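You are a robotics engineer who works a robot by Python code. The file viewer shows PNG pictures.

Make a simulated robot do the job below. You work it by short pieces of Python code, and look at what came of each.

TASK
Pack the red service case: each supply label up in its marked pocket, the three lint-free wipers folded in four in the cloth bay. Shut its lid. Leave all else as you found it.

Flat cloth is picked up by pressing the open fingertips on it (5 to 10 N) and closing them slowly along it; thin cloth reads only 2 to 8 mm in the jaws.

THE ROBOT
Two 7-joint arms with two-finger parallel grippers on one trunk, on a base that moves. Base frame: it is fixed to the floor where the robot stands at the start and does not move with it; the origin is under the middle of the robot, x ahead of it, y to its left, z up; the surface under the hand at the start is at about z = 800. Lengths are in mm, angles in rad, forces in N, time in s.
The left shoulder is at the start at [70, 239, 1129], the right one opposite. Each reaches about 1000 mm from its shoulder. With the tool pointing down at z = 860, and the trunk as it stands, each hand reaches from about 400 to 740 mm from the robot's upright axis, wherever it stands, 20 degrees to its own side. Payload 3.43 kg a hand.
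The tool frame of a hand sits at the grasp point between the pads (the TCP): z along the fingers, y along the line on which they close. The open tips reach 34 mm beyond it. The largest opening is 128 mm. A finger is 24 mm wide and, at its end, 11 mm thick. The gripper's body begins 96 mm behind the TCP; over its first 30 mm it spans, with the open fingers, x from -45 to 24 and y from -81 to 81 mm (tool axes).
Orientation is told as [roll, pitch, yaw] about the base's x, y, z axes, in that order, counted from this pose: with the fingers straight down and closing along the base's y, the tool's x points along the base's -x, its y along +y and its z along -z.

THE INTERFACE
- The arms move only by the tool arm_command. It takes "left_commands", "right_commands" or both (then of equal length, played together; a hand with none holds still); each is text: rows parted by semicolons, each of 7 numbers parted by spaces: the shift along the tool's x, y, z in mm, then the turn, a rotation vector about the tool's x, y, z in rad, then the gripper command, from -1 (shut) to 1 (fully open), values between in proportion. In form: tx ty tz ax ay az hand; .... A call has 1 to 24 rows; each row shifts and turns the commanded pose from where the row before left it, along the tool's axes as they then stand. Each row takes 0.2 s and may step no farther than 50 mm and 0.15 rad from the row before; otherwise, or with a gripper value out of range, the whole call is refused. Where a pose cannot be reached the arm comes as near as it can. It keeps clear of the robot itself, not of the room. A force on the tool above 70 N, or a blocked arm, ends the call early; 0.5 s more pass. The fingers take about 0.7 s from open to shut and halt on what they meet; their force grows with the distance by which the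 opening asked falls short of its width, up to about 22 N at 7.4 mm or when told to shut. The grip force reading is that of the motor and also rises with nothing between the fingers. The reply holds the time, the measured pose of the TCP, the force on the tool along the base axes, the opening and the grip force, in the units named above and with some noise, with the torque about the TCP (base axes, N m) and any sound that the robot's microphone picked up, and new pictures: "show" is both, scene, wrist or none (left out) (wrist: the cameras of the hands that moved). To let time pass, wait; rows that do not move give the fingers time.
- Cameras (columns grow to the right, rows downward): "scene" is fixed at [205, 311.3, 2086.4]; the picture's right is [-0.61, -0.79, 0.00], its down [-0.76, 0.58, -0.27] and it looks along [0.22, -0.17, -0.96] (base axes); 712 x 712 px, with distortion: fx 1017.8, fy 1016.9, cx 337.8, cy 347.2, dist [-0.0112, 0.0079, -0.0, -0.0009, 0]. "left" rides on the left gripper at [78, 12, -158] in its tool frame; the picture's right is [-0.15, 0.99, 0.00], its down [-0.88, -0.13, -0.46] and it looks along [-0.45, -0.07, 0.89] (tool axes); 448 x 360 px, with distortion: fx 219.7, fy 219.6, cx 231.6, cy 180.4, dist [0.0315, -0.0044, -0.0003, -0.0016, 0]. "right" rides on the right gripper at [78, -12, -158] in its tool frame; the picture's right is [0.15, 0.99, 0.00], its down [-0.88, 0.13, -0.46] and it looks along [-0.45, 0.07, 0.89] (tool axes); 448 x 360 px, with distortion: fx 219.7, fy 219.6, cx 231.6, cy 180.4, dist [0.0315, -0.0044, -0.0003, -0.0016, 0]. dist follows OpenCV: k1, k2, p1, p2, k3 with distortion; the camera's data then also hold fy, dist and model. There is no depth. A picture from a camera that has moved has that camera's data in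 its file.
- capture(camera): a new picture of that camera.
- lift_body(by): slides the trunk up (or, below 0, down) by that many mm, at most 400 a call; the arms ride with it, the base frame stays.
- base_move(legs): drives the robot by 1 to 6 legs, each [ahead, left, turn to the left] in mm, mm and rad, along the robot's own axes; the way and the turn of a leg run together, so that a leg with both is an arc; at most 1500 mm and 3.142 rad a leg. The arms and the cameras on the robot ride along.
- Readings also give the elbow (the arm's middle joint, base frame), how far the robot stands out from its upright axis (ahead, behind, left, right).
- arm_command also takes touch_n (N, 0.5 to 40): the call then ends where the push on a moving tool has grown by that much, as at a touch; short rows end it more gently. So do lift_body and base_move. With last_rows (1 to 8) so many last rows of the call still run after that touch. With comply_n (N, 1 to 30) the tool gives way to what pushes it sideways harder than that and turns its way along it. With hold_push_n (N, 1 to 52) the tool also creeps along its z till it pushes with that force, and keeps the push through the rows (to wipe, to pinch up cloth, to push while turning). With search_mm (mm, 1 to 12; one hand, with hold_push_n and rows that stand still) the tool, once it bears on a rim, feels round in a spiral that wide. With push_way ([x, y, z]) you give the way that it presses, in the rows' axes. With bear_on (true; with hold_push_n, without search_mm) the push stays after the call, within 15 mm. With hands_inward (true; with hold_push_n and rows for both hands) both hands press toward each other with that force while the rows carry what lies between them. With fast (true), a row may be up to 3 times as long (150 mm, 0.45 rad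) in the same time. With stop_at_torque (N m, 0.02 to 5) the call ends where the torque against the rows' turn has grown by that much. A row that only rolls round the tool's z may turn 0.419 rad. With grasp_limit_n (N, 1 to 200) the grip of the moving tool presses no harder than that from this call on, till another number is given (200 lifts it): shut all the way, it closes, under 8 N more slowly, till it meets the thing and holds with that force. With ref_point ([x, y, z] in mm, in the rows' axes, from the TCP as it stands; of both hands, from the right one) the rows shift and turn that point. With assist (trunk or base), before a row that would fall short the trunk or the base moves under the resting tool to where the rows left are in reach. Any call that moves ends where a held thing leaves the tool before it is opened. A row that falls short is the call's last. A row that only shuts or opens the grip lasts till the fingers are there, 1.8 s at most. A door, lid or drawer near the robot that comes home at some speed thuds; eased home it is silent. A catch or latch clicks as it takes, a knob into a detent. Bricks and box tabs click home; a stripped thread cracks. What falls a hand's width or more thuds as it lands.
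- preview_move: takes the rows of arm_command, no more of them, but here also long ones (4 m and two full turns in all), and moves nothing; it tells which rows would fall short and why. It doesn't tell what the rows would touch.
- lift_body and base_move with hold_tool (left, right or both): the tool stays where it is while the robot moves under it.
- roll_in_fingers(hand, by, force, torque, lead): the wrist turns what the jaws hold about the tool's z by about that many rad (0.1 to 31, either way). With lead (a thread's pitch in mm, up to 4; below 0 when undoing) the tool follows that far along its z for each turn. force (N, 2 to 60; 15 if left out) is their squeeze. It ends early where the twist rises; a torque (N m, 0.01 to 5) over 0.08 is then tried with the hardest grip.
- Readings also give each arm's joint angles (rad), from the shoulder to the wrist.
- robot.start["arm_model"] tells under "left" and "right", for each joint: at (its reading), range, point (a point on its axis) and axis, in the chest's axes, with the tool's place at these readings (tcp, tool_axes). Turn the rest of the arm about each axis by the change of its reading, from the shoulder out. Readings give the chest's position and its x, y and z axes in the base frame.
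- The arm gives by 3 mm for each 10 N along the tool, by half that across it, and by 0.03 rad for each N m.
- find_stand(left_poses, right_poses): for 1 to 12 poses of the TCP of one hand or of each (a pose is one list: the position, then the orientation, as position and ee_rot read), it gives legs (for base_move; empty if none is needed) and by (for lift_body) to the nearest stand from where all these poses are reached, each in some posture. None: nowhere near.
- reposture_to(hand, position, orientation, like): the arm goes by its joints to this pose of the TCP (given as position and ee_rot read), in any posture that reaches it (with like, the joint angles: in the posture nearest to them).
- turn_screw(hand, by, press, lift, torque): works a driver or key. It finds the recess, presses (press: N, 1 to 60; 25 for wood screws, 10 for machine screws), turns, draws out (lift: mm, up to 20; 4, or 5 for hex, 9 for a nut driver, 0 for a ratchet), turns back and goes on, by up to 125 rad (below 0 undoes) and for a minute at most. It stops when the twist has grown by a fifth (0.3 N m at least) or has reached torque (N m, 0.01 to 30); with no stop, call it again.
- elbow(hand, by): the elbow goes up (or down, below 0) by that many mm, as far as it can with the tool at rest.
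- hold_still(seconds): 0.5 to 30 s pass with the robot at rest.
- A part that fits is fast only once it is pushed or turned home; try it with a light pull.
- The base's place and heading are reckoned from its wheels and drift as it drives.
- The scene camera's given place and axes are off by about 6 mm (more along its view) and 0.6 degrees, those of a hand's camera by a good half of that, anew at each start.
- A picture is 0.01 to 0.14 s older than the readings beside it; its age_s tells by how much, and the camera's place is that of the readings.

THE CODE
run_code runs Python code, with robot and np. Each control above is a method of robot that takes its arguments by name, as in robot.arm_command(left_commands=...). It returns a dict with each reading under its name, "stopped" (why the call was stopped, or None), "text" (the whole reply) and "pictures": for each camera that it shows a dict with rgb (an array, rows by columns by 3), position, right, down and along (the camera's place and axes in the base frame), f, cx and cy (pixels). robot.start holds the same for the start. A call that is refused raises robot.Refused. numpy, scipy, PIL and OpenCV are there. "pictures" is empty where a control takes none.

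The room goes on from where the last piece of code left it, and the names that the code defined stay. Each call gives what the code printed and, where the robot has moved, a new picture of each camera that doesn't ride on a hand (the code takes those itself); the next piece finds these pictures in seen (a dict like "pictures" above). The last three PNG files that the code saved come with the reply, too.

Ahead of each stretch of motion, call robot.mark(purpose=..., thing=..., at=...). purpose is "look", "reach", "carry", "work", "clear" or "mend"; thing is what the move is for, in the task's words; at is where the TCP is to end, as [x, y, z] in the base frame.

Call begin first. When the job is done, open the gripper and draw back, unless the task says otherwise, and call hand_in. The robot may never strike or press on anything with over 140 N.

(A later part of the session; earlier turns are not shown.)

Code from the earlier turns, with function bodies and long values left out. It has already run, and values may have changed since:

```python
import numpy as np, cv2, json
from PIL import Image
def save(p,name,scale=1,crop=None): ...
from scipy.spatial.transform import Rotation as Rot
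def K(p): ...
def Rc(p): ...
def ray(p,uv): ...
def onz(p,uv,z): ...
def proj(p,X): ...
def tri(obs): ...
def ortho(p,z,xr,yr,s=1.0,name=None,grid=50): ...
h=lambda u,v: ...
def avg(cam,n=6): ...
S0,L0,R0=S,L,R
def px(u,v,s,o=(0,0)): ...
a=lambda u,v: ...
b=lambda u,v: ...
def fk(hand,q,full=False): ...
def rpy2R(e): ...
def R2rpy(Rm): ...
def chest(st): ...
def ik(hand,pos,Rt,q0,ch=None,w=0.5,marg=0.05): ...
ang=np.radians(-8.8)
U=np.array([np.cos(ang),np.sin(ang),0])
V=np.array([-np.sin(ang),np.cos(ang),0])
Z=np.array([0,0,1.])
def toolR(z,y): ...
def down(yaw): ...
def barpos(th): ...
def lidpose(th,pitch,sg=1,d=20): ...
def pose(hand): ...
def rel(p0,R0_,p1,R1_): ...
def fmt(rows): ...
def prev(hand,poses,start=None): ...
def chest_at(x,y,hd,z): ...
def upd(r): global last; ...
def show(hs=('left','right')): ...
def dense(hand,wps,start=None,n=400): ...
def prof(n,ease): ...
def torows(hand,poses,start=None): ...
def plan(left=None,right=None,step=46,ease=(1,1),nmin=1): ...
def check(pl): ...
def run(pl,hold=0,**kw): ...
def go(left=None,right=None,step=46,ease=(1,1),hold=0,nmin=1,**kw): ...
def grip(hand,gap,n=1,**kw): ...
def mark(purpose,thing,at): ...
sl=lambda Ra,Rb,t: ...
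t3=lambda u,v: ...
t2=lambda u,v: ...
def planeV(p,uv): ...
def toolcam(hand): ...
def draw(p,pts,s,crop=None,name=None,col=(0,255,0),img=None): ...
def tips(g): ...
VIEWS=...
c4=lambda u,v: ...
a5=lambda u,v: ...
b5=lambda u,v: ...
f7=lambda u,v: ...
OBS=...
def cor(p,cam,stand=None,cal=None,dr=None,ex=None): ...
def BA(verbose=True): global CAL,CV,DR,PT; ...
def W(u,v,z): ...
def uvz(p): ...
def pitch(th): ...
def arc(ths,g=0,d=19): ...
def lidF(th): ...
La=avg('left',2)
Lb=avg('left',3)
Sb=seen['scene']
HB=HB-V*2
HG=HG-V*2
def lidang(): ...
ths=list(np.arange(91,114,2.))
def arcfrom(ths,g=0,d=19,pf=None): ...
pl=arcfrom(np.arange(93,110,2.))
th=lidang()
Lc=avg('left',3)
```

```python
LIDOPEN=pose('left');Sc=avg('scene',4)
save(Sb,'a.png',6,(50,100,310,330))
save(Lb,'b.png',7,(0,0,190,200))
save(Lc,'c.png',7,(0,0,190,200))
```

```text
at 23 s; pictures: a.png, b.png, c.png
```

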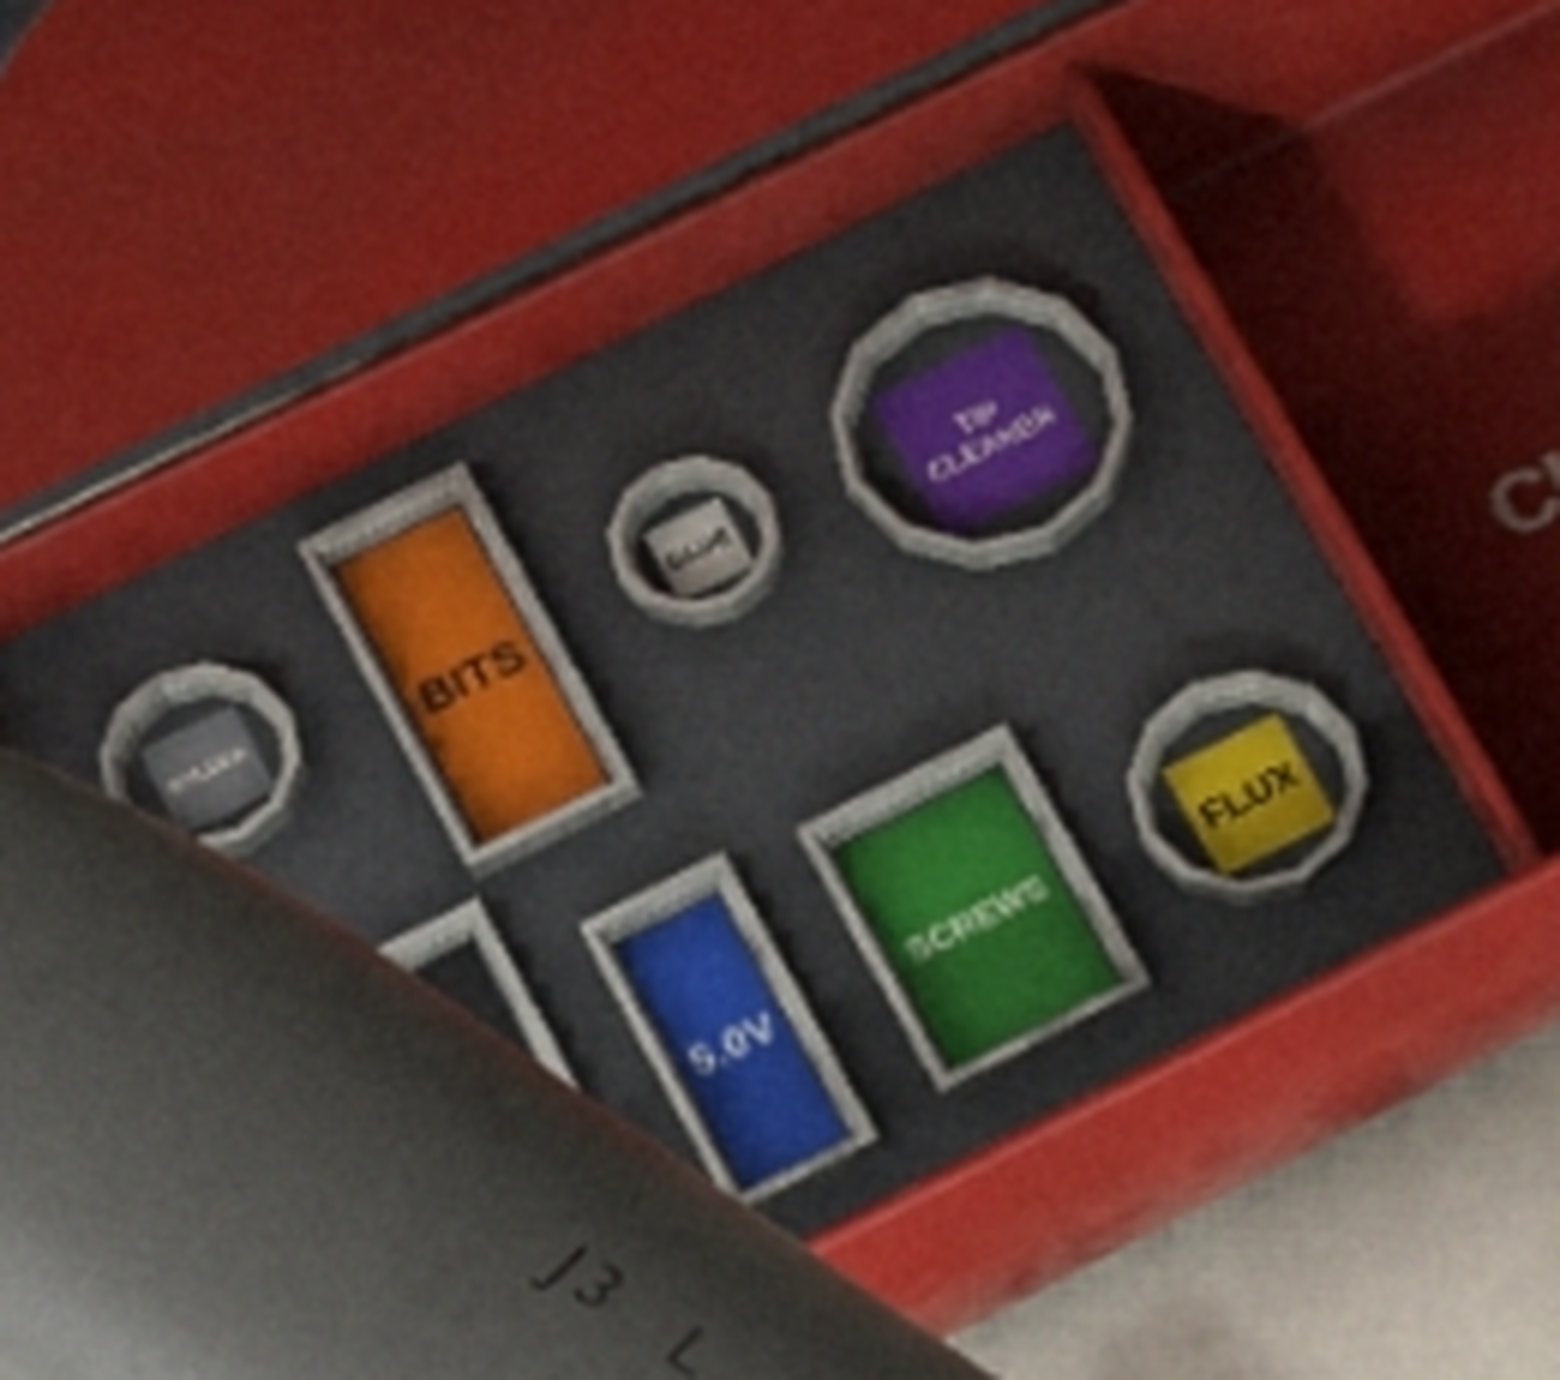

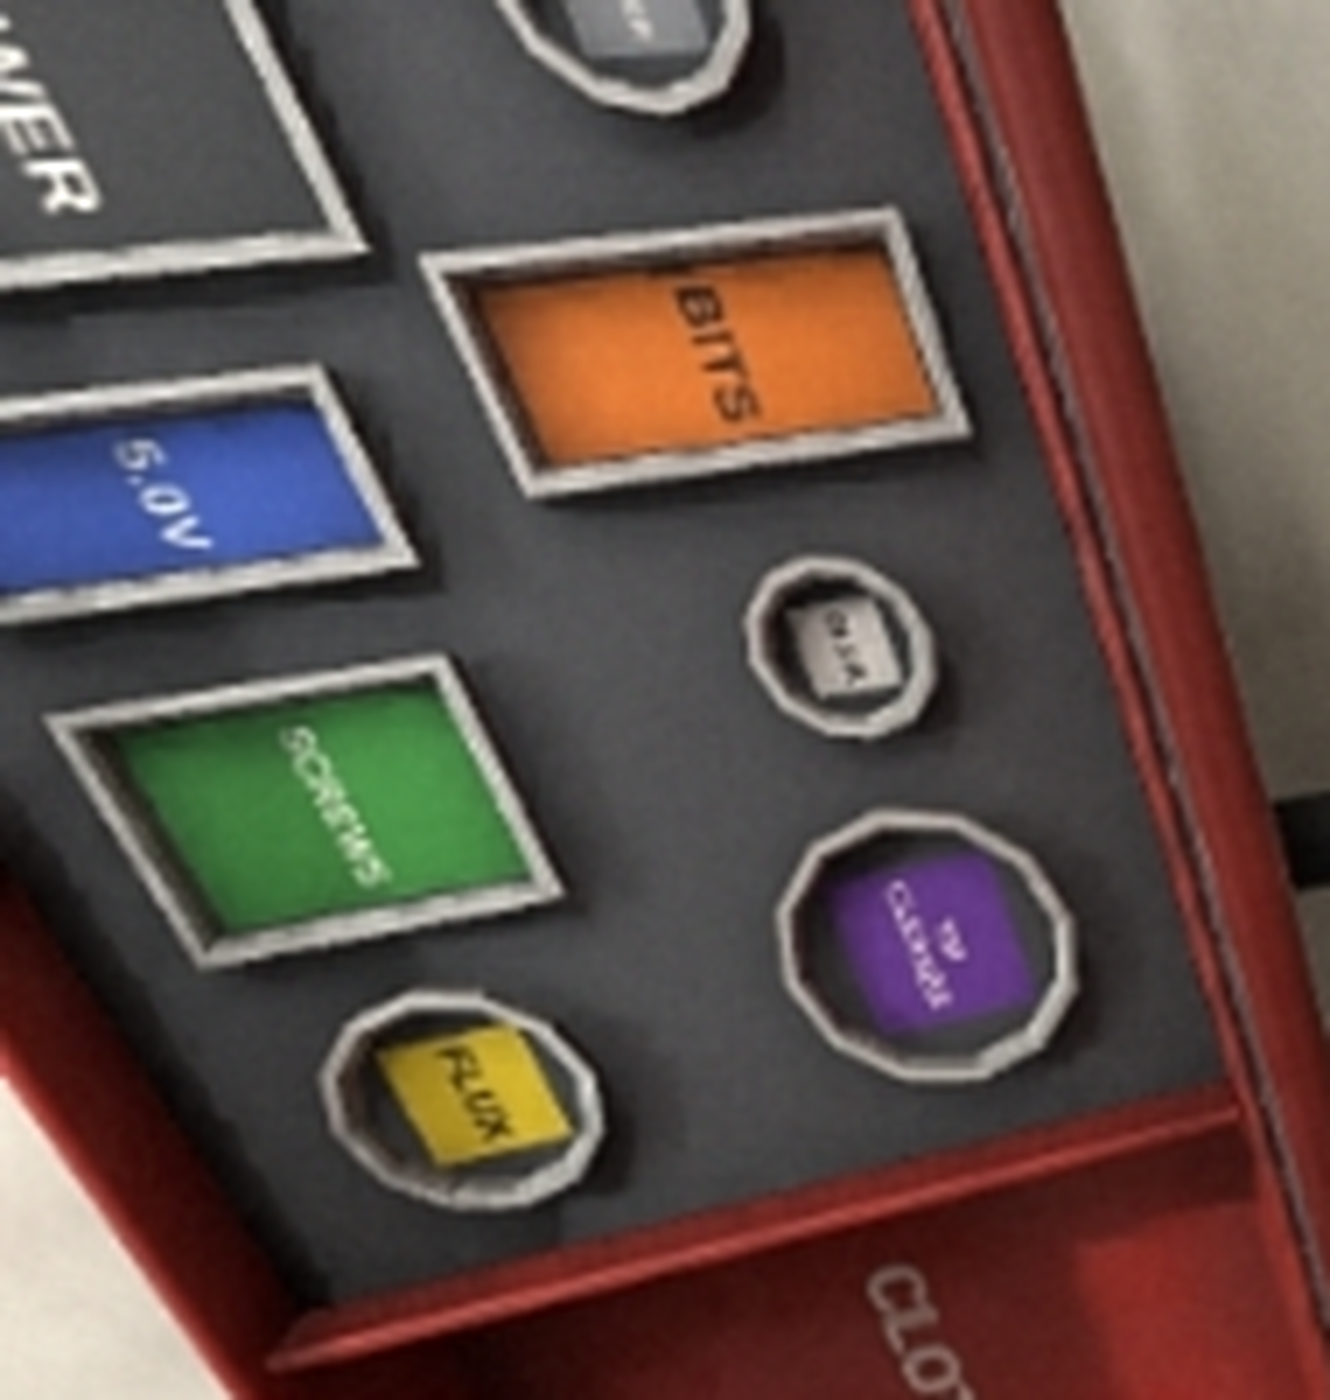

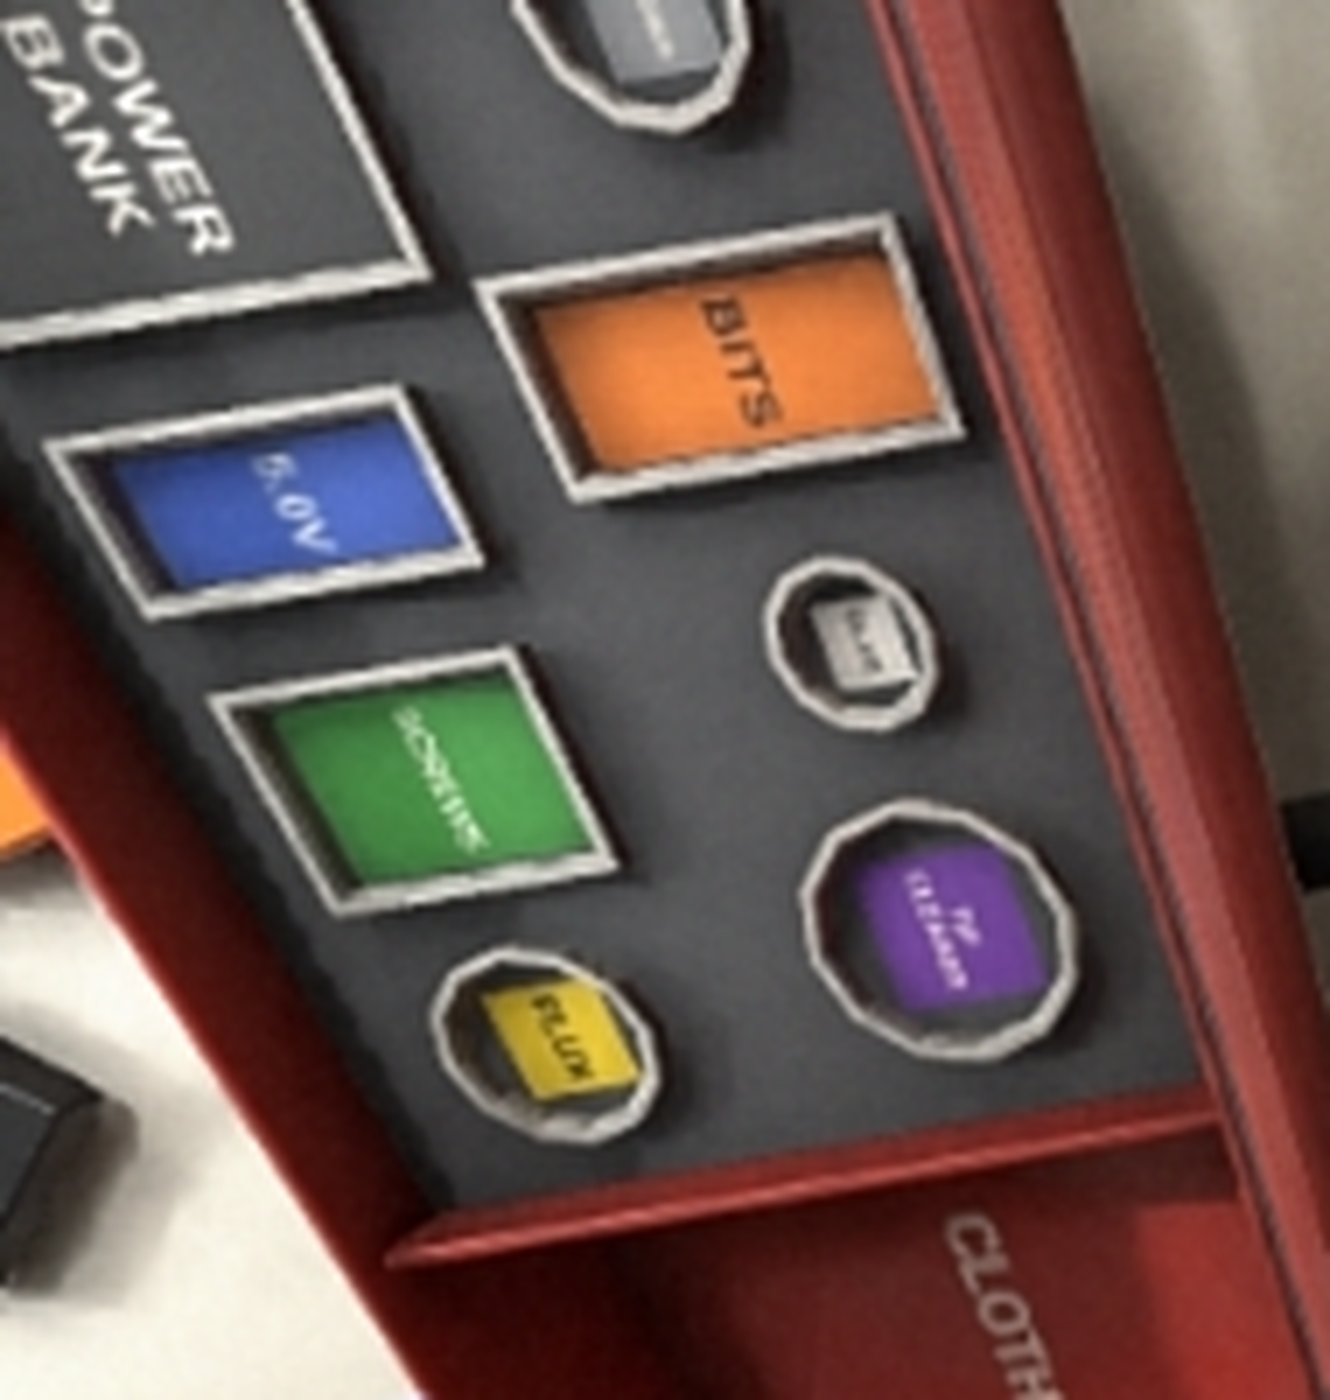

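```python
save(La,'a.png',7,(0,0,190,215))
save(Sc,'b.png',4,(10,30,440,380))
```

```text
at 23 s; pictures: a.png, b.png
```

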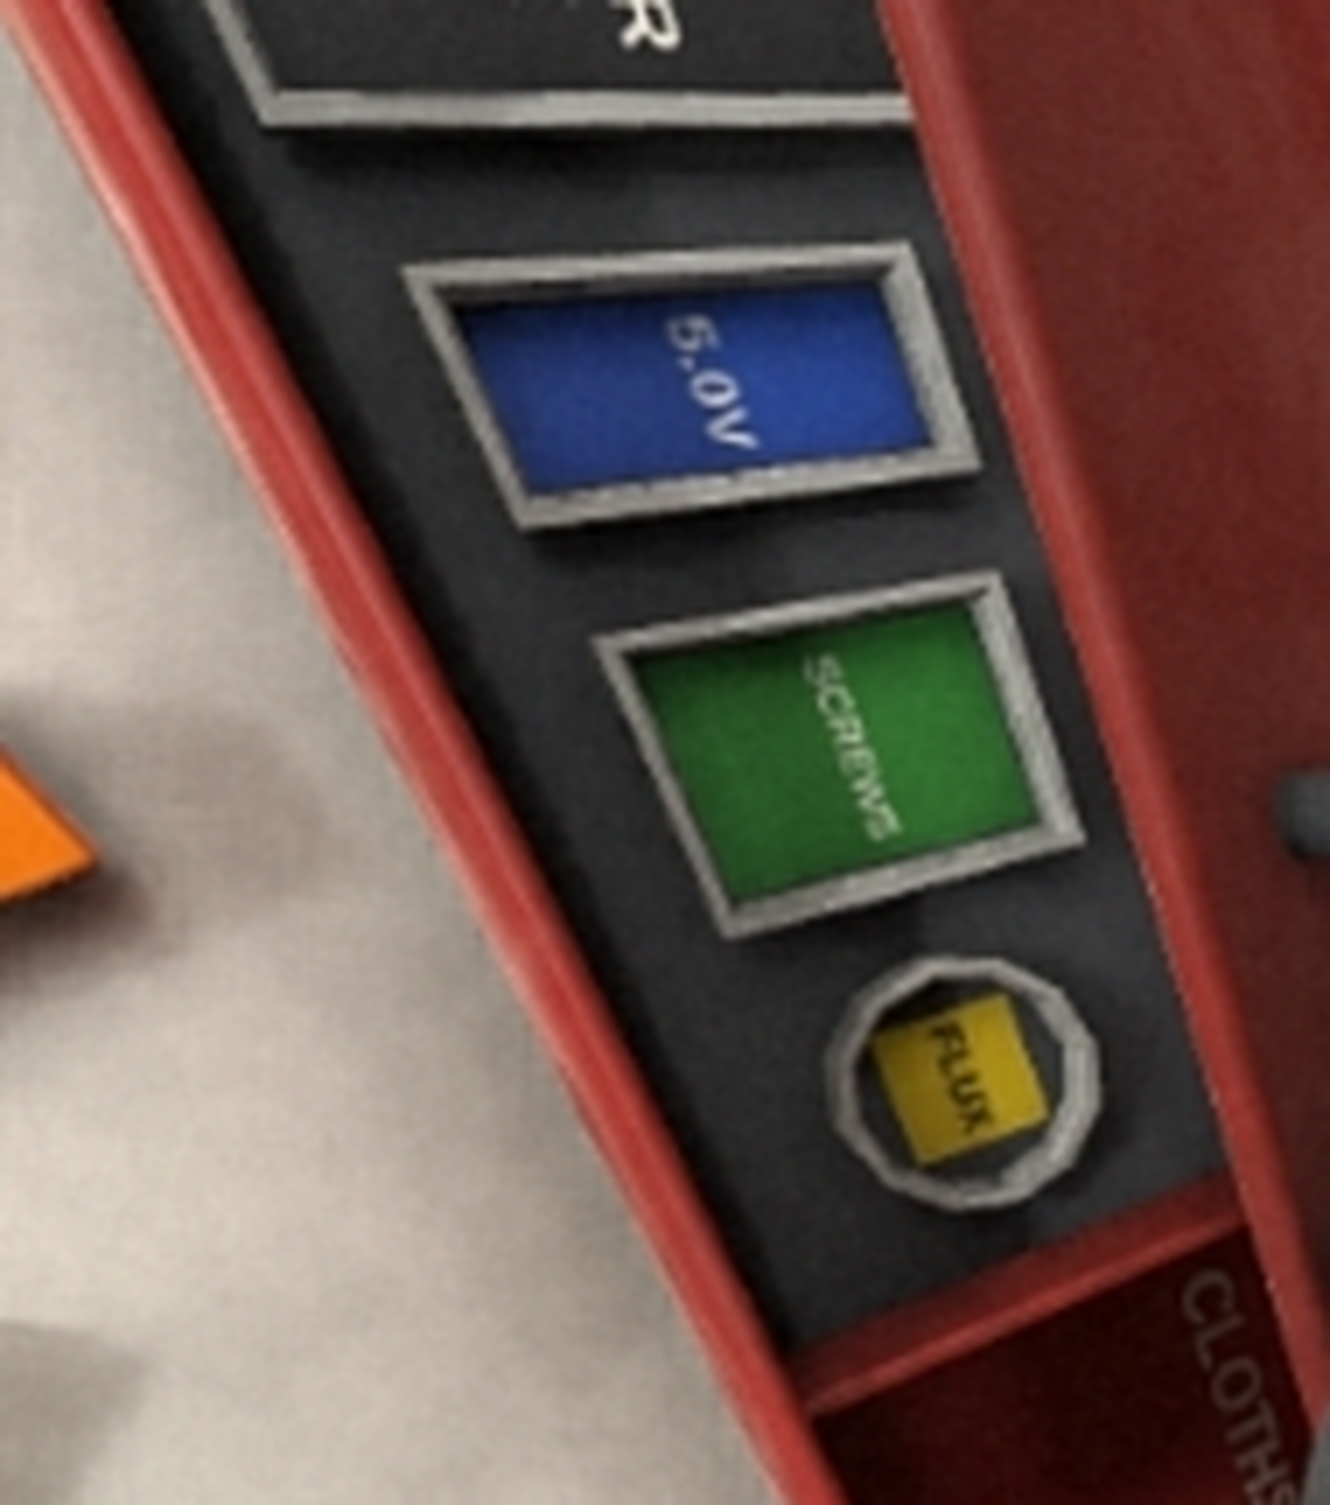

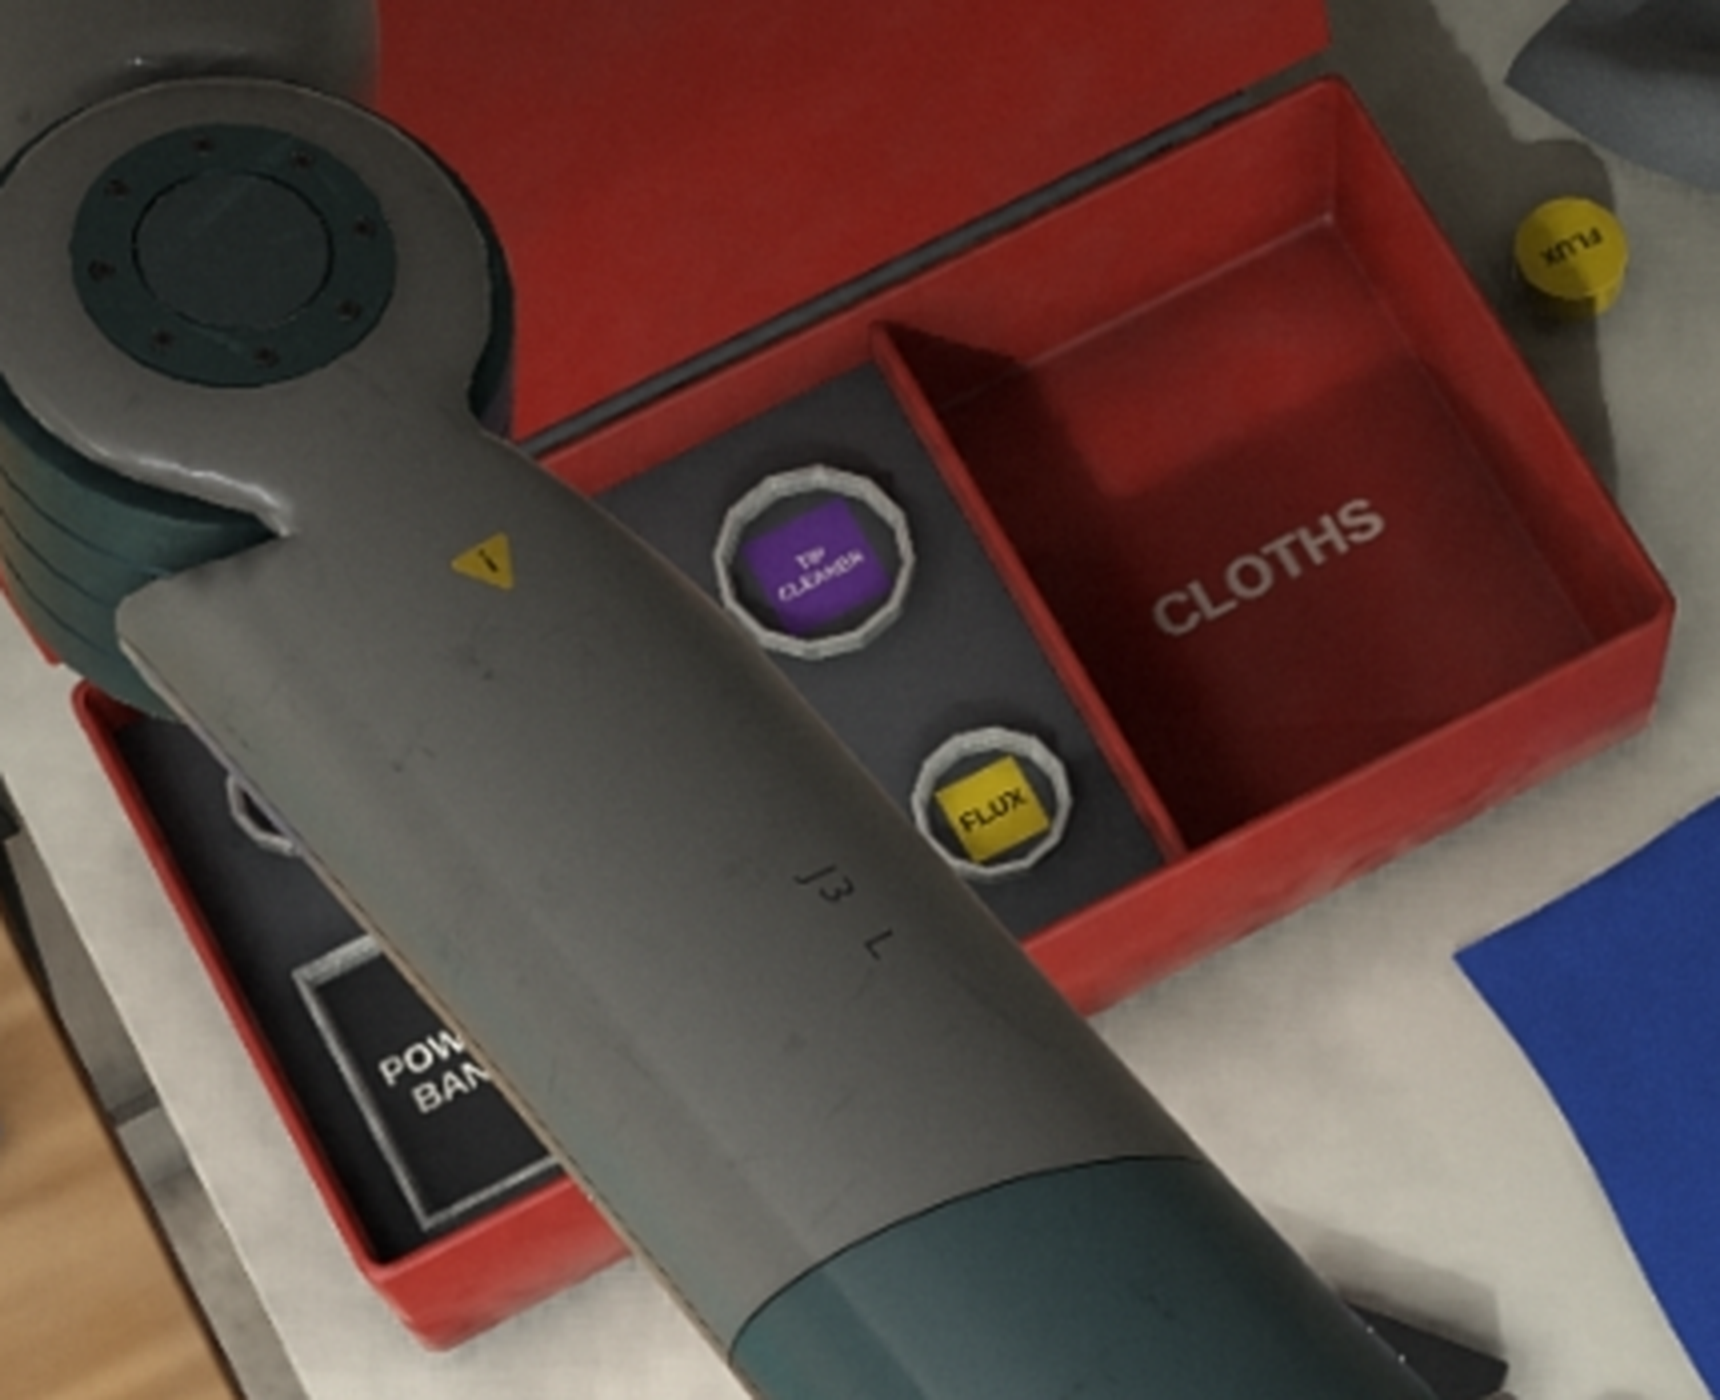

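```python
VIEWS.update({'La':(La,'left',1),'Lb':(Lb,'left',1),'Lc':(Lc,'left',1)})
s6=lambda u,v:px(u,v,6,(50,100));s7=lambda u,v:px(u,v,7);sc4=lambda u,v:px(u,v,4,(10,30))
def add(n,S=None,a_=None,b_=None,c_=None,Sc_=None):
    d={}
    if S: d['S0']=s6(*S)
    if Sc_: d['S0']=sc4(*Sc_)
    for k,q in(('La',a_),('Lb',b_),('Lc',c_)):
        if q: d[k]=s7(*q)
    OBS[n]=d
add('bitsBL',(298,546),None,(895,205),(892,212));add('bitsBR',(464,462),None,(974,434),(965,435))
add('bitsFL',(474,868),None,(420,256),(474,284));add('bitsFR',(638,790),None,(530,498),(577,504))
add('5vBL',(581,926),(910,240),(323,362),(403,382));add('5vBR',(724,852),(982,466),(420,566),(487,565))
add('5vFL',None,(401,268),None,(44,441));add('5vFR',(877,1133),(522,531),None,(150,620))
add('scBL',(797,828),(999,568),(446,651),(517,645));add('scBR',(1005,724),(1086,841),(567,895),(622,869))
add('scFL',(942,1089),(592,639),(44,717),(208,696));add('scFR',(1149,980),(729,939),(205,968),(337,916))
add('pwBR',(479,897),None,(372,250),(434,274))
add('Tbits',(473,678),None,(717,354),(740,361));add('T5v',(731,1043),(711,382),(162,494),(292,503))
add('Tsc',(976,918),(852,746),(335,807),(440,779));add('Tflux',(1249,794),(961,1078),(474,1094),(561,1038))
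add('Tglue',(698,548),None,(845,646),(864,642));add('Ttip',(985,428),None,(932,942),(950,927))
add('Cl',None,(1208,1298),(893,1290),(968,1236),(1178,612));add('div',None,(808,1412),(272,1362),(388,1258),(1180,855))
BA()
```

```text
S0 [('txtS', [-0.4, 0.9])] rms 0.23
L0 [] rms 0.22
R0 [] rms 0.17
L1 [] rms 0.18
R1 [] rms 0.26
L2 [] rms 0.33
La [] rms 0.26
Lb [] rms 0.17
Lc [] rms 0.13
tips left 0.8
tips right 0.5
{'scene': array([  1.5 ,   0.7 , -10.9 ,   0.29,  -0.12,  -0.19]), 'left': array([ 2.2 , -3.3 ,  1.7 ,  0.12, -0.21, -0.39]), 'right': array([ 1.1 , -0.5 ,  9.4 ,  0.05, -0.23,  0.18])} {0: array([-0.205, -0.621,  0.001])} [-0.66589205 -0.33465988]
lidFL [640.  338.7 896. ] uv 580.7 432.6
lidBL [866.9 303.1 888.9] uv 810.3 432.1
lidFR [ 566.3 -121.5  897.2] uv 578.2 -33.5
lidBR [ 789.3 -156.9  897.4] uv 804.0 -34.3
hingeL [859.7 269.  902.4] uv 808.4 397.4
hingeR [ 801.9 -124.9  892.3] uv 811.6 -0.7
blueBL [544.2 -13.9 801.5] uv 539.9 69.5
screws [521.5 333.  815.4] uv 464.4 408.9
bits [528.6 184.7 820.1] uv 494.1 263.4
power [443.8 107.6 817.5] uv 422.2 174.2
flux [ 723.8 -207.2  813.7] uv 747.0 -94.1
5V [407.9 325.6 810.3] uv 353.2 384.1
tip [411.2 230.7 821.9] uv 371.1 290.9
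txtS [747.9 176.4 899.4] uv 712.1 288.8
txtE [719.8  -1.  900.3] uv 711.5 109.2
hLb [633.5 154.5 900.1] uv 602.4 249.6
hRb [618.1  55.7 898.5] uv 602.3 149.6
bitsBL [831.5 219.7 866.1] uv 788.1 344.3
bitsBR [825.8 179.6 866.7] uv 788.6 303.8
bitsFL [746.2 232.1 866. ] uv 701.9 343.6
bitsFR [740.  192.6 863.9] uv 701.8 303.5
5vBL [721.5 221.4 866.2] uv 679.2 329.2
5vBR [716.  187.2 867.1] uv 679.0 294.5
5vFL [648.3 232.  867.1] uv 605.2 328.5
5vFR [643.2 198.1 867.2] uv 605.4 294.2
scBL [711.  171.6 866.5] uv 676.4 278.4
scBR [703.2 121.8 866.7] uv 676.3 227.9
scFL [643.2 181.6 867.2] uv 607.9 277.9
scFR [636.1 132.  867.3] uv 608.4 227.8
pwBR [739.8 235.2 866.5] uv 695.1 345.6
Tbits [785.7 206.4 859.4] uv 744.9 324.2
T5v [682.  210.2 859.9] uv 641.8 312.1
Tsc [673.1 152.2 859.8] uv 641.9 253.3
Tflux [660.   88.7 860.3] uv 638.7 188.7
Tglue [780.6 149.7 860. ] uv 748.5 267.4
Ttip [765.3  83.7 860.5] uv 743.5 199.8
Cl [698.9 -14.1 807.6] uv 692.8 93.0
div [601.7  54.7 883.7] uv 586.3 146.1
at 23 s; pictures: none, as the robot has not moved
```

```python
def orthoUV(p,z,ur,vr,s=4.0,grid=10,lab=50,img=None):
    us=np.arange(ur[1],ur[0],-1/s); vs=np.arange(vr[1],vr[0],-1/s)
    Vv,Uu=np.meshgrid(vs,us)
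    pts=Uu.ravel()[:,None]*U+Vv.ravel()[:,None]*V+Z*z
    c=(pts-np.array(p['position']))@Rc(p).T
    x=c[:,0]/c[:,2];y=c[:,1]/c[:,2];r2=x*x+y*y
    k1,k2,p1,p2,k3=p['dist'];f=1+k1*r2+k2*r2*r2
    xd=x*f+2*p1*x*y+p2*(r2+2*x*x);yd=y*f+p1*(r2+2*y*y)+2*p2*x*y
    u=xd*p['f']+p['cx'];v=yd*p['fy']+p['cy'];u[(c[:,2]<=0)|(r2>3)]=-10
    im=cv2.remap(p['rgb'] if img is None else img,u.reshape(Uu.shape).astype('f4'),v.reshape(Uu.shape).astype('f4'),cv2.INTER_CUBIC)
    if grid:
        for gu in np.arange(np.ceil(ur[0]/grid)*grid,ur[1],grid):
            r=int(round((ur[1]-gu)*s))
            if gu%lab==0: cv2.putText(im,str(int(gu)),(0,r+4),0,.45,(255,255,0),1)
            for gv in np.arange(np.ceil(vr[0]/grid)*grid,vr[1],grid):
                cc=int(round((vr[1]-gv)*s))
                if gu%lab==0 and gv%lab==0: cv2.drawMarker(im,(cc,r),(0,255,255),0,9,1)
                else: cv2.circle(im,(cc,r),1,(0,255,255),-1)
        for gv in np.arange(np.ceil(vr[0]/lab)*lab,vr[1],lab):
            cv2.putText(im,str(int(gv)),(int(round((vr[1]-gv)*s))-14,12),0,.45,(255,255,0),1)
    return im
def sv(im,n): Image.fromarray(im).save(n)
cs=lambda p:cor(p,'scene')
sv(np.vstack([orthoUV(cs(Sb),866.5,(580,810),(140,440),3.5),orthoUV(CV['Lc'],866.5,(580,810),(140,440),3.5)]),'a.png')
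sv(orthoUV(cs(Sc),866.5,(570,820),(-50,440),3),'b.png')
sv(orthoUV(cs(S0),818,(280,560),(70,450),4),'c.png')
```

```text
at 23 s; pictures: a.png, b.png, c.png
```

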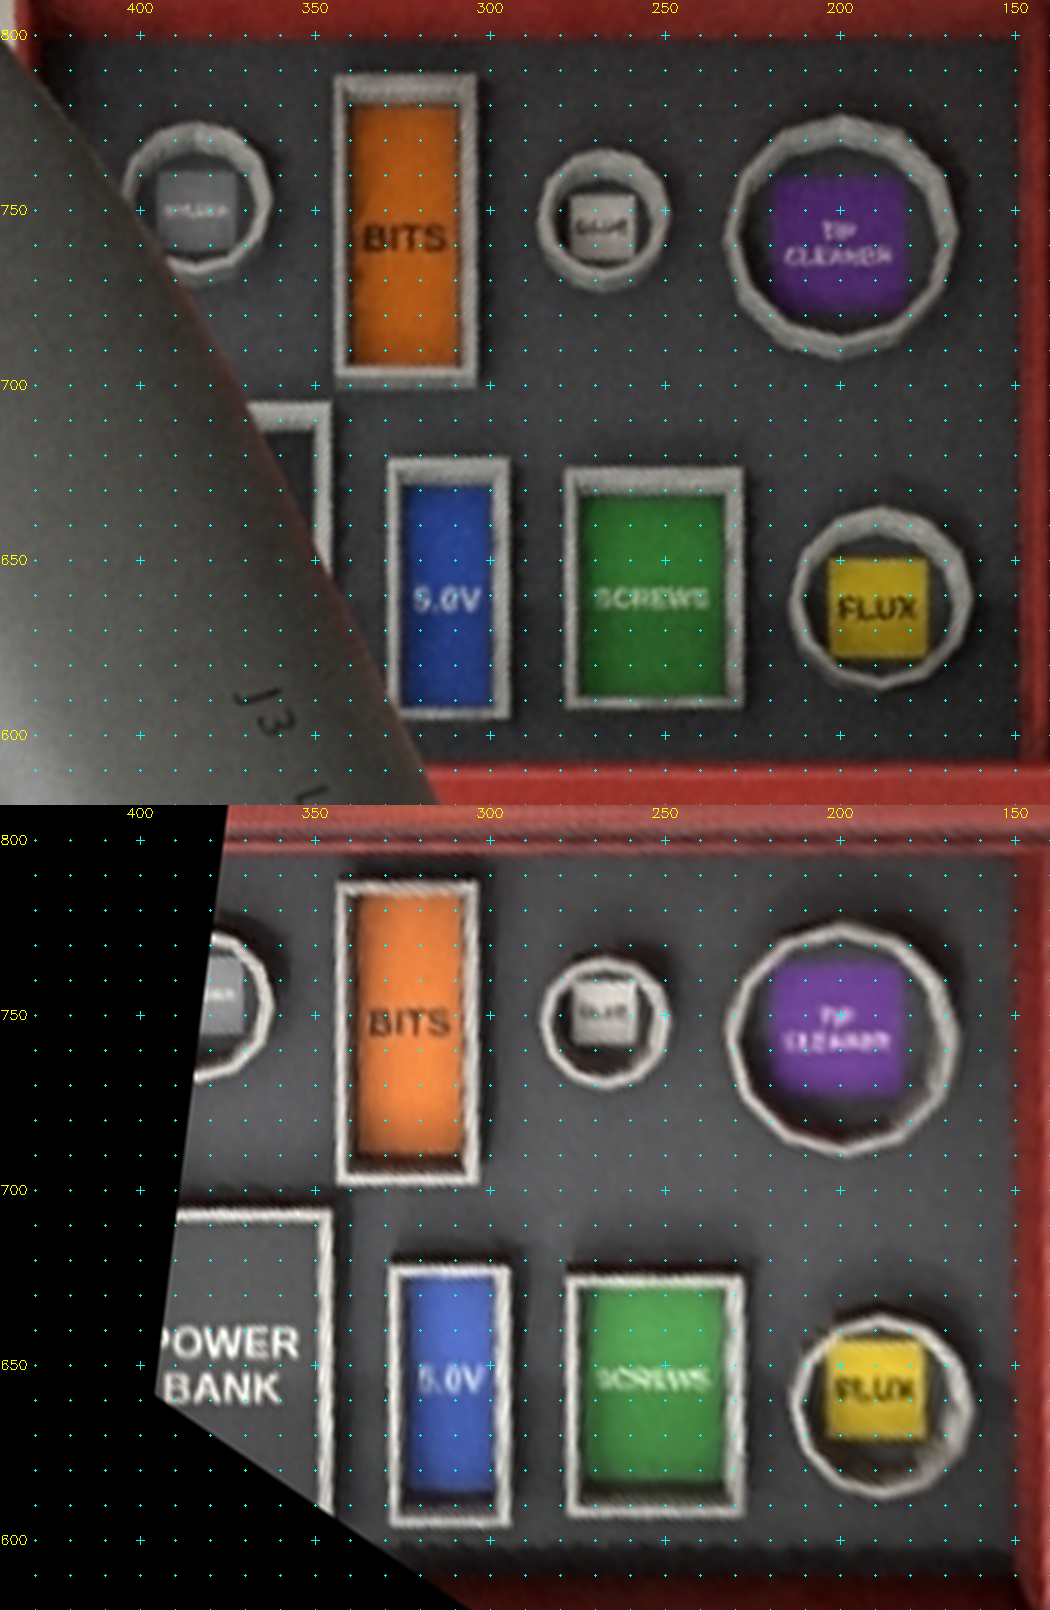

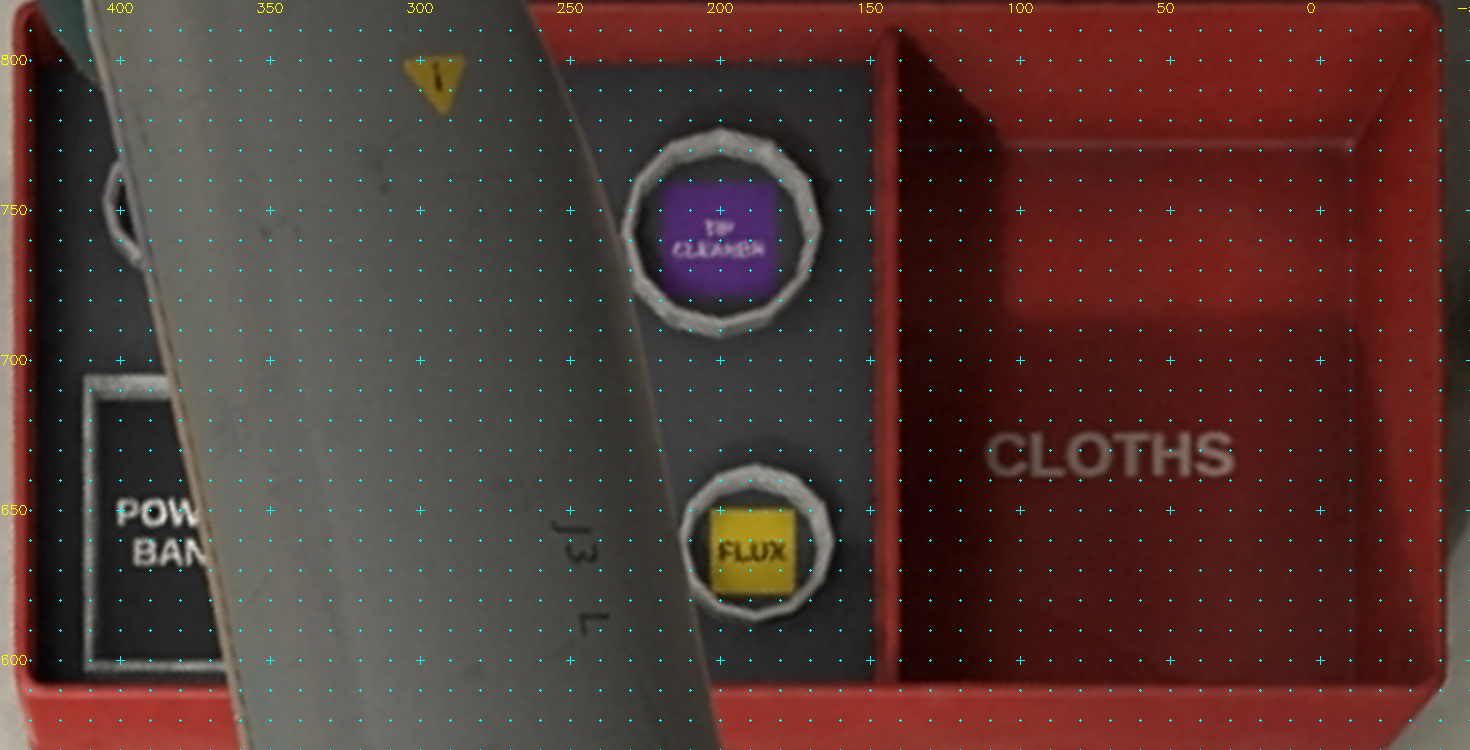

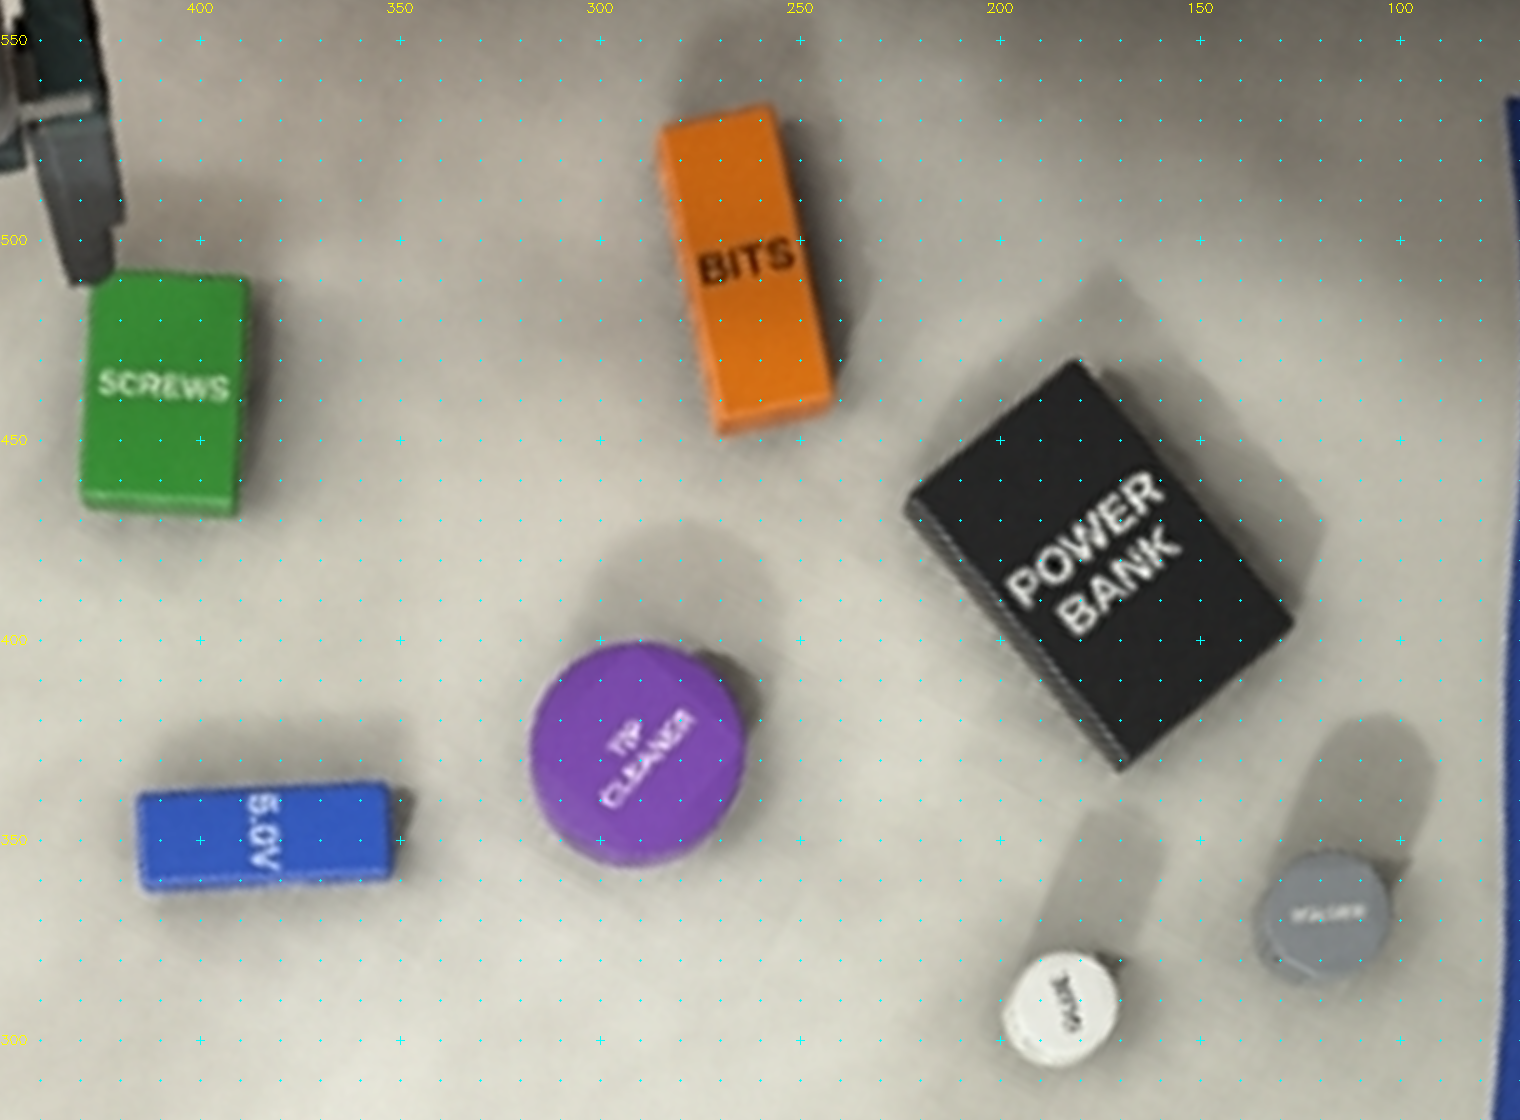

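```python
ITEM={'BITS':dict(c=(494.1,263.4),a=10.9,w=28.5,top=820,tz=808,p=(745.1,323.8)),
'SCREWS':dict(c=(464.2,408.9),a=-2.5,w=38.5,top=815.4,tz=806.5,p=(642.2,253.0)),
'POWER BANK':dict(c=(420.0,174.6),a=39.5,w=55,top=817.5,tz=807,p=(645.7,379.0)),
'5.0V':dict(c=(353.3,384.1),a=-87.6,w=22.5,top=810.3,tz=803.5,p=(642.2,311.6)),
'TIP CLEANER':dict(c=(372.3,290.7),a=0,w=53,top=822,tz=809,p=(743.3,199.5)),
'GLUE':dict(c=(308.3,184.5),a=0,w=26,top=828,tz=810,p=(748.3,267.3)),
'SOLDER':dict(c=(330.9,119.4),a=0,w=31,top=826,tz=810,p=(752.5,383.7)),
'FLUX':dict(c=(747,-94),a=0,w=39,top=814,tz=806,p=(638.8,188.3))}
def dn(deg): return down(ang+np.radians(deg))
p,Rt=pose('left');it=ITEM['BITS']
p1=p+Rt[:,1]*4
mark('clear','lid handle of the service case',p1-Rt[:,2]*62)
run({'left':[(p+Rt[:,1]*2,Rt,15),(p1,Rt,20),(p1,Rt,20),(p1-Rt[:,2]*15,Rt,20),(p1-Rt[:,2]*40,Rt,20),(p1-Rt[:,2]*62,Rt,20)]});show(['left'])
Ld=avg('left',2);save(Ld,'a.png',2)
```

```text
left [916.3, 62.0, 1168.4] [0.072, -0.012, -1.733] F [0.8, 0.3, -1.5] T [-0.06, 0.09, -0.03] gap 19.6 gf 0.0 q [1.696, 0.319, -1.77, 0.864, 1.738, -1.456, -1.045] el [612.0, 257.0, 1416.0]
t 25.2 stopped None []
at 25 s; pictures: scene, a.png
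```

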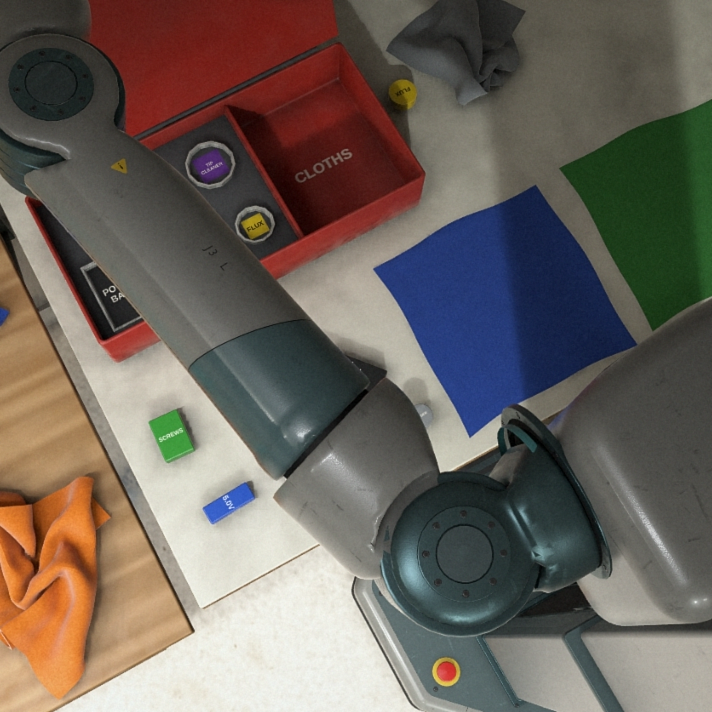

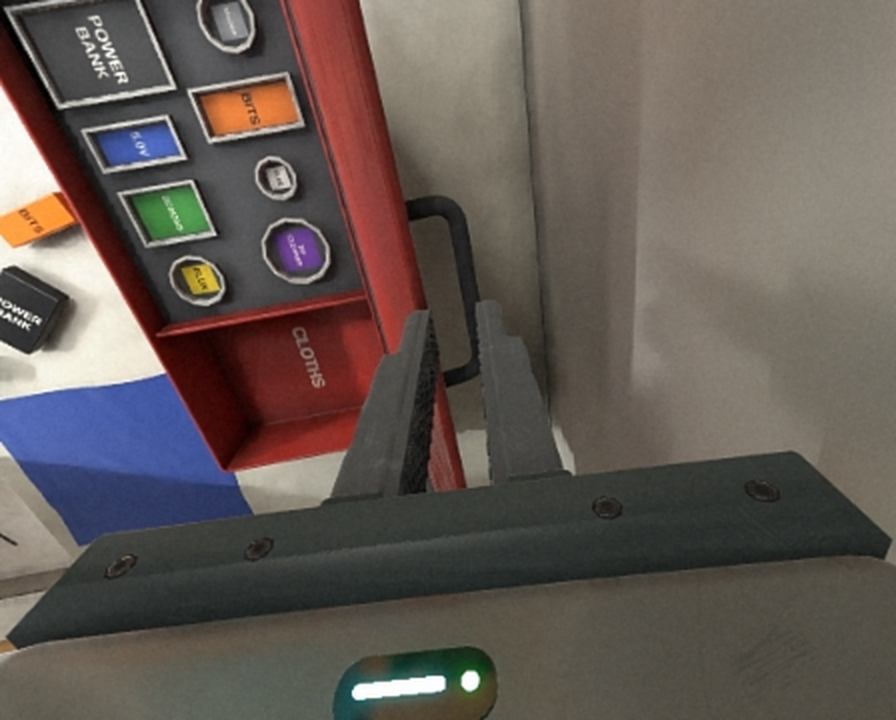

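```python
print(last['text'])
Sd=avg('scene',4);Ld=avg('left',4)
cl=lambda p:cor(p,'left');cr=lambda p:cor(p,'right')
sv(orthoUV(cs(Sd),866.5,(570,830),(-50,440),3),'b.png')
sv(orthoUV(cl(Ld),866.5,(570,830),(-50,440),3),'c.png')
for th in (106,110,115):
    print(th,proj(cl(Ld),[barpos(np.radians(th))+U*9])*2)
```

```text
time_s: 25.2
left_position: [916.3, 62.0, 1168.4]
left_ee_rot: [0.072, -0.012, -1.733]
left_ft_force: [0.8, 0.3, -1.5]
left_torque: [-0.06, 0.09, -0.03]
left_finger_gap: 19.6
left_grip_force: 0.0
left_joint angles: [1.696, 0.319, -1.77, 0.864, 1.738, -1.456, -1.045]
left_elbow: [612.0, 257.0, 1416.0]
right_position: [760.9, -246.7, 1237.0]
right_ee_rot: [-0.003, 0.003, -0.159]
right_ft_force: [0.2, -0.6, 0.0]
right_torque: [0.1, 0.06, 0.01]
right_finger_gap: 128.0
right_grip_force: 0.0
right_joint angles: [1.63, 0.384, -1.368, 1.297, -1.581, 1.803, -2.224]
right_elbow: [494.0, -447.0, 1401.0]
left joints allow a turn about the tool's z of: [1.92, -4.189]
trunk travel left (down, up): [-850.0, 90.0]
robot x, y, heading: [79.0, -6.8, -0.153]
stands out: [870.0, 300.0, 420.0, 450.0]
chest position: [87.0, -7.8, 1369.8]
chest axes: [[0.9877, -0.1563, -0.0055], [0.1563, 0.9877, -0.0001], [0.0055, -0.0007, 1.0]]
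106 [[465.437482   297.53868529]]
110 [[486.28317959 289.82498921]]
115 [[509.52801446 280.24281783]]
at 25 s; pictures: b.png, c.png
```

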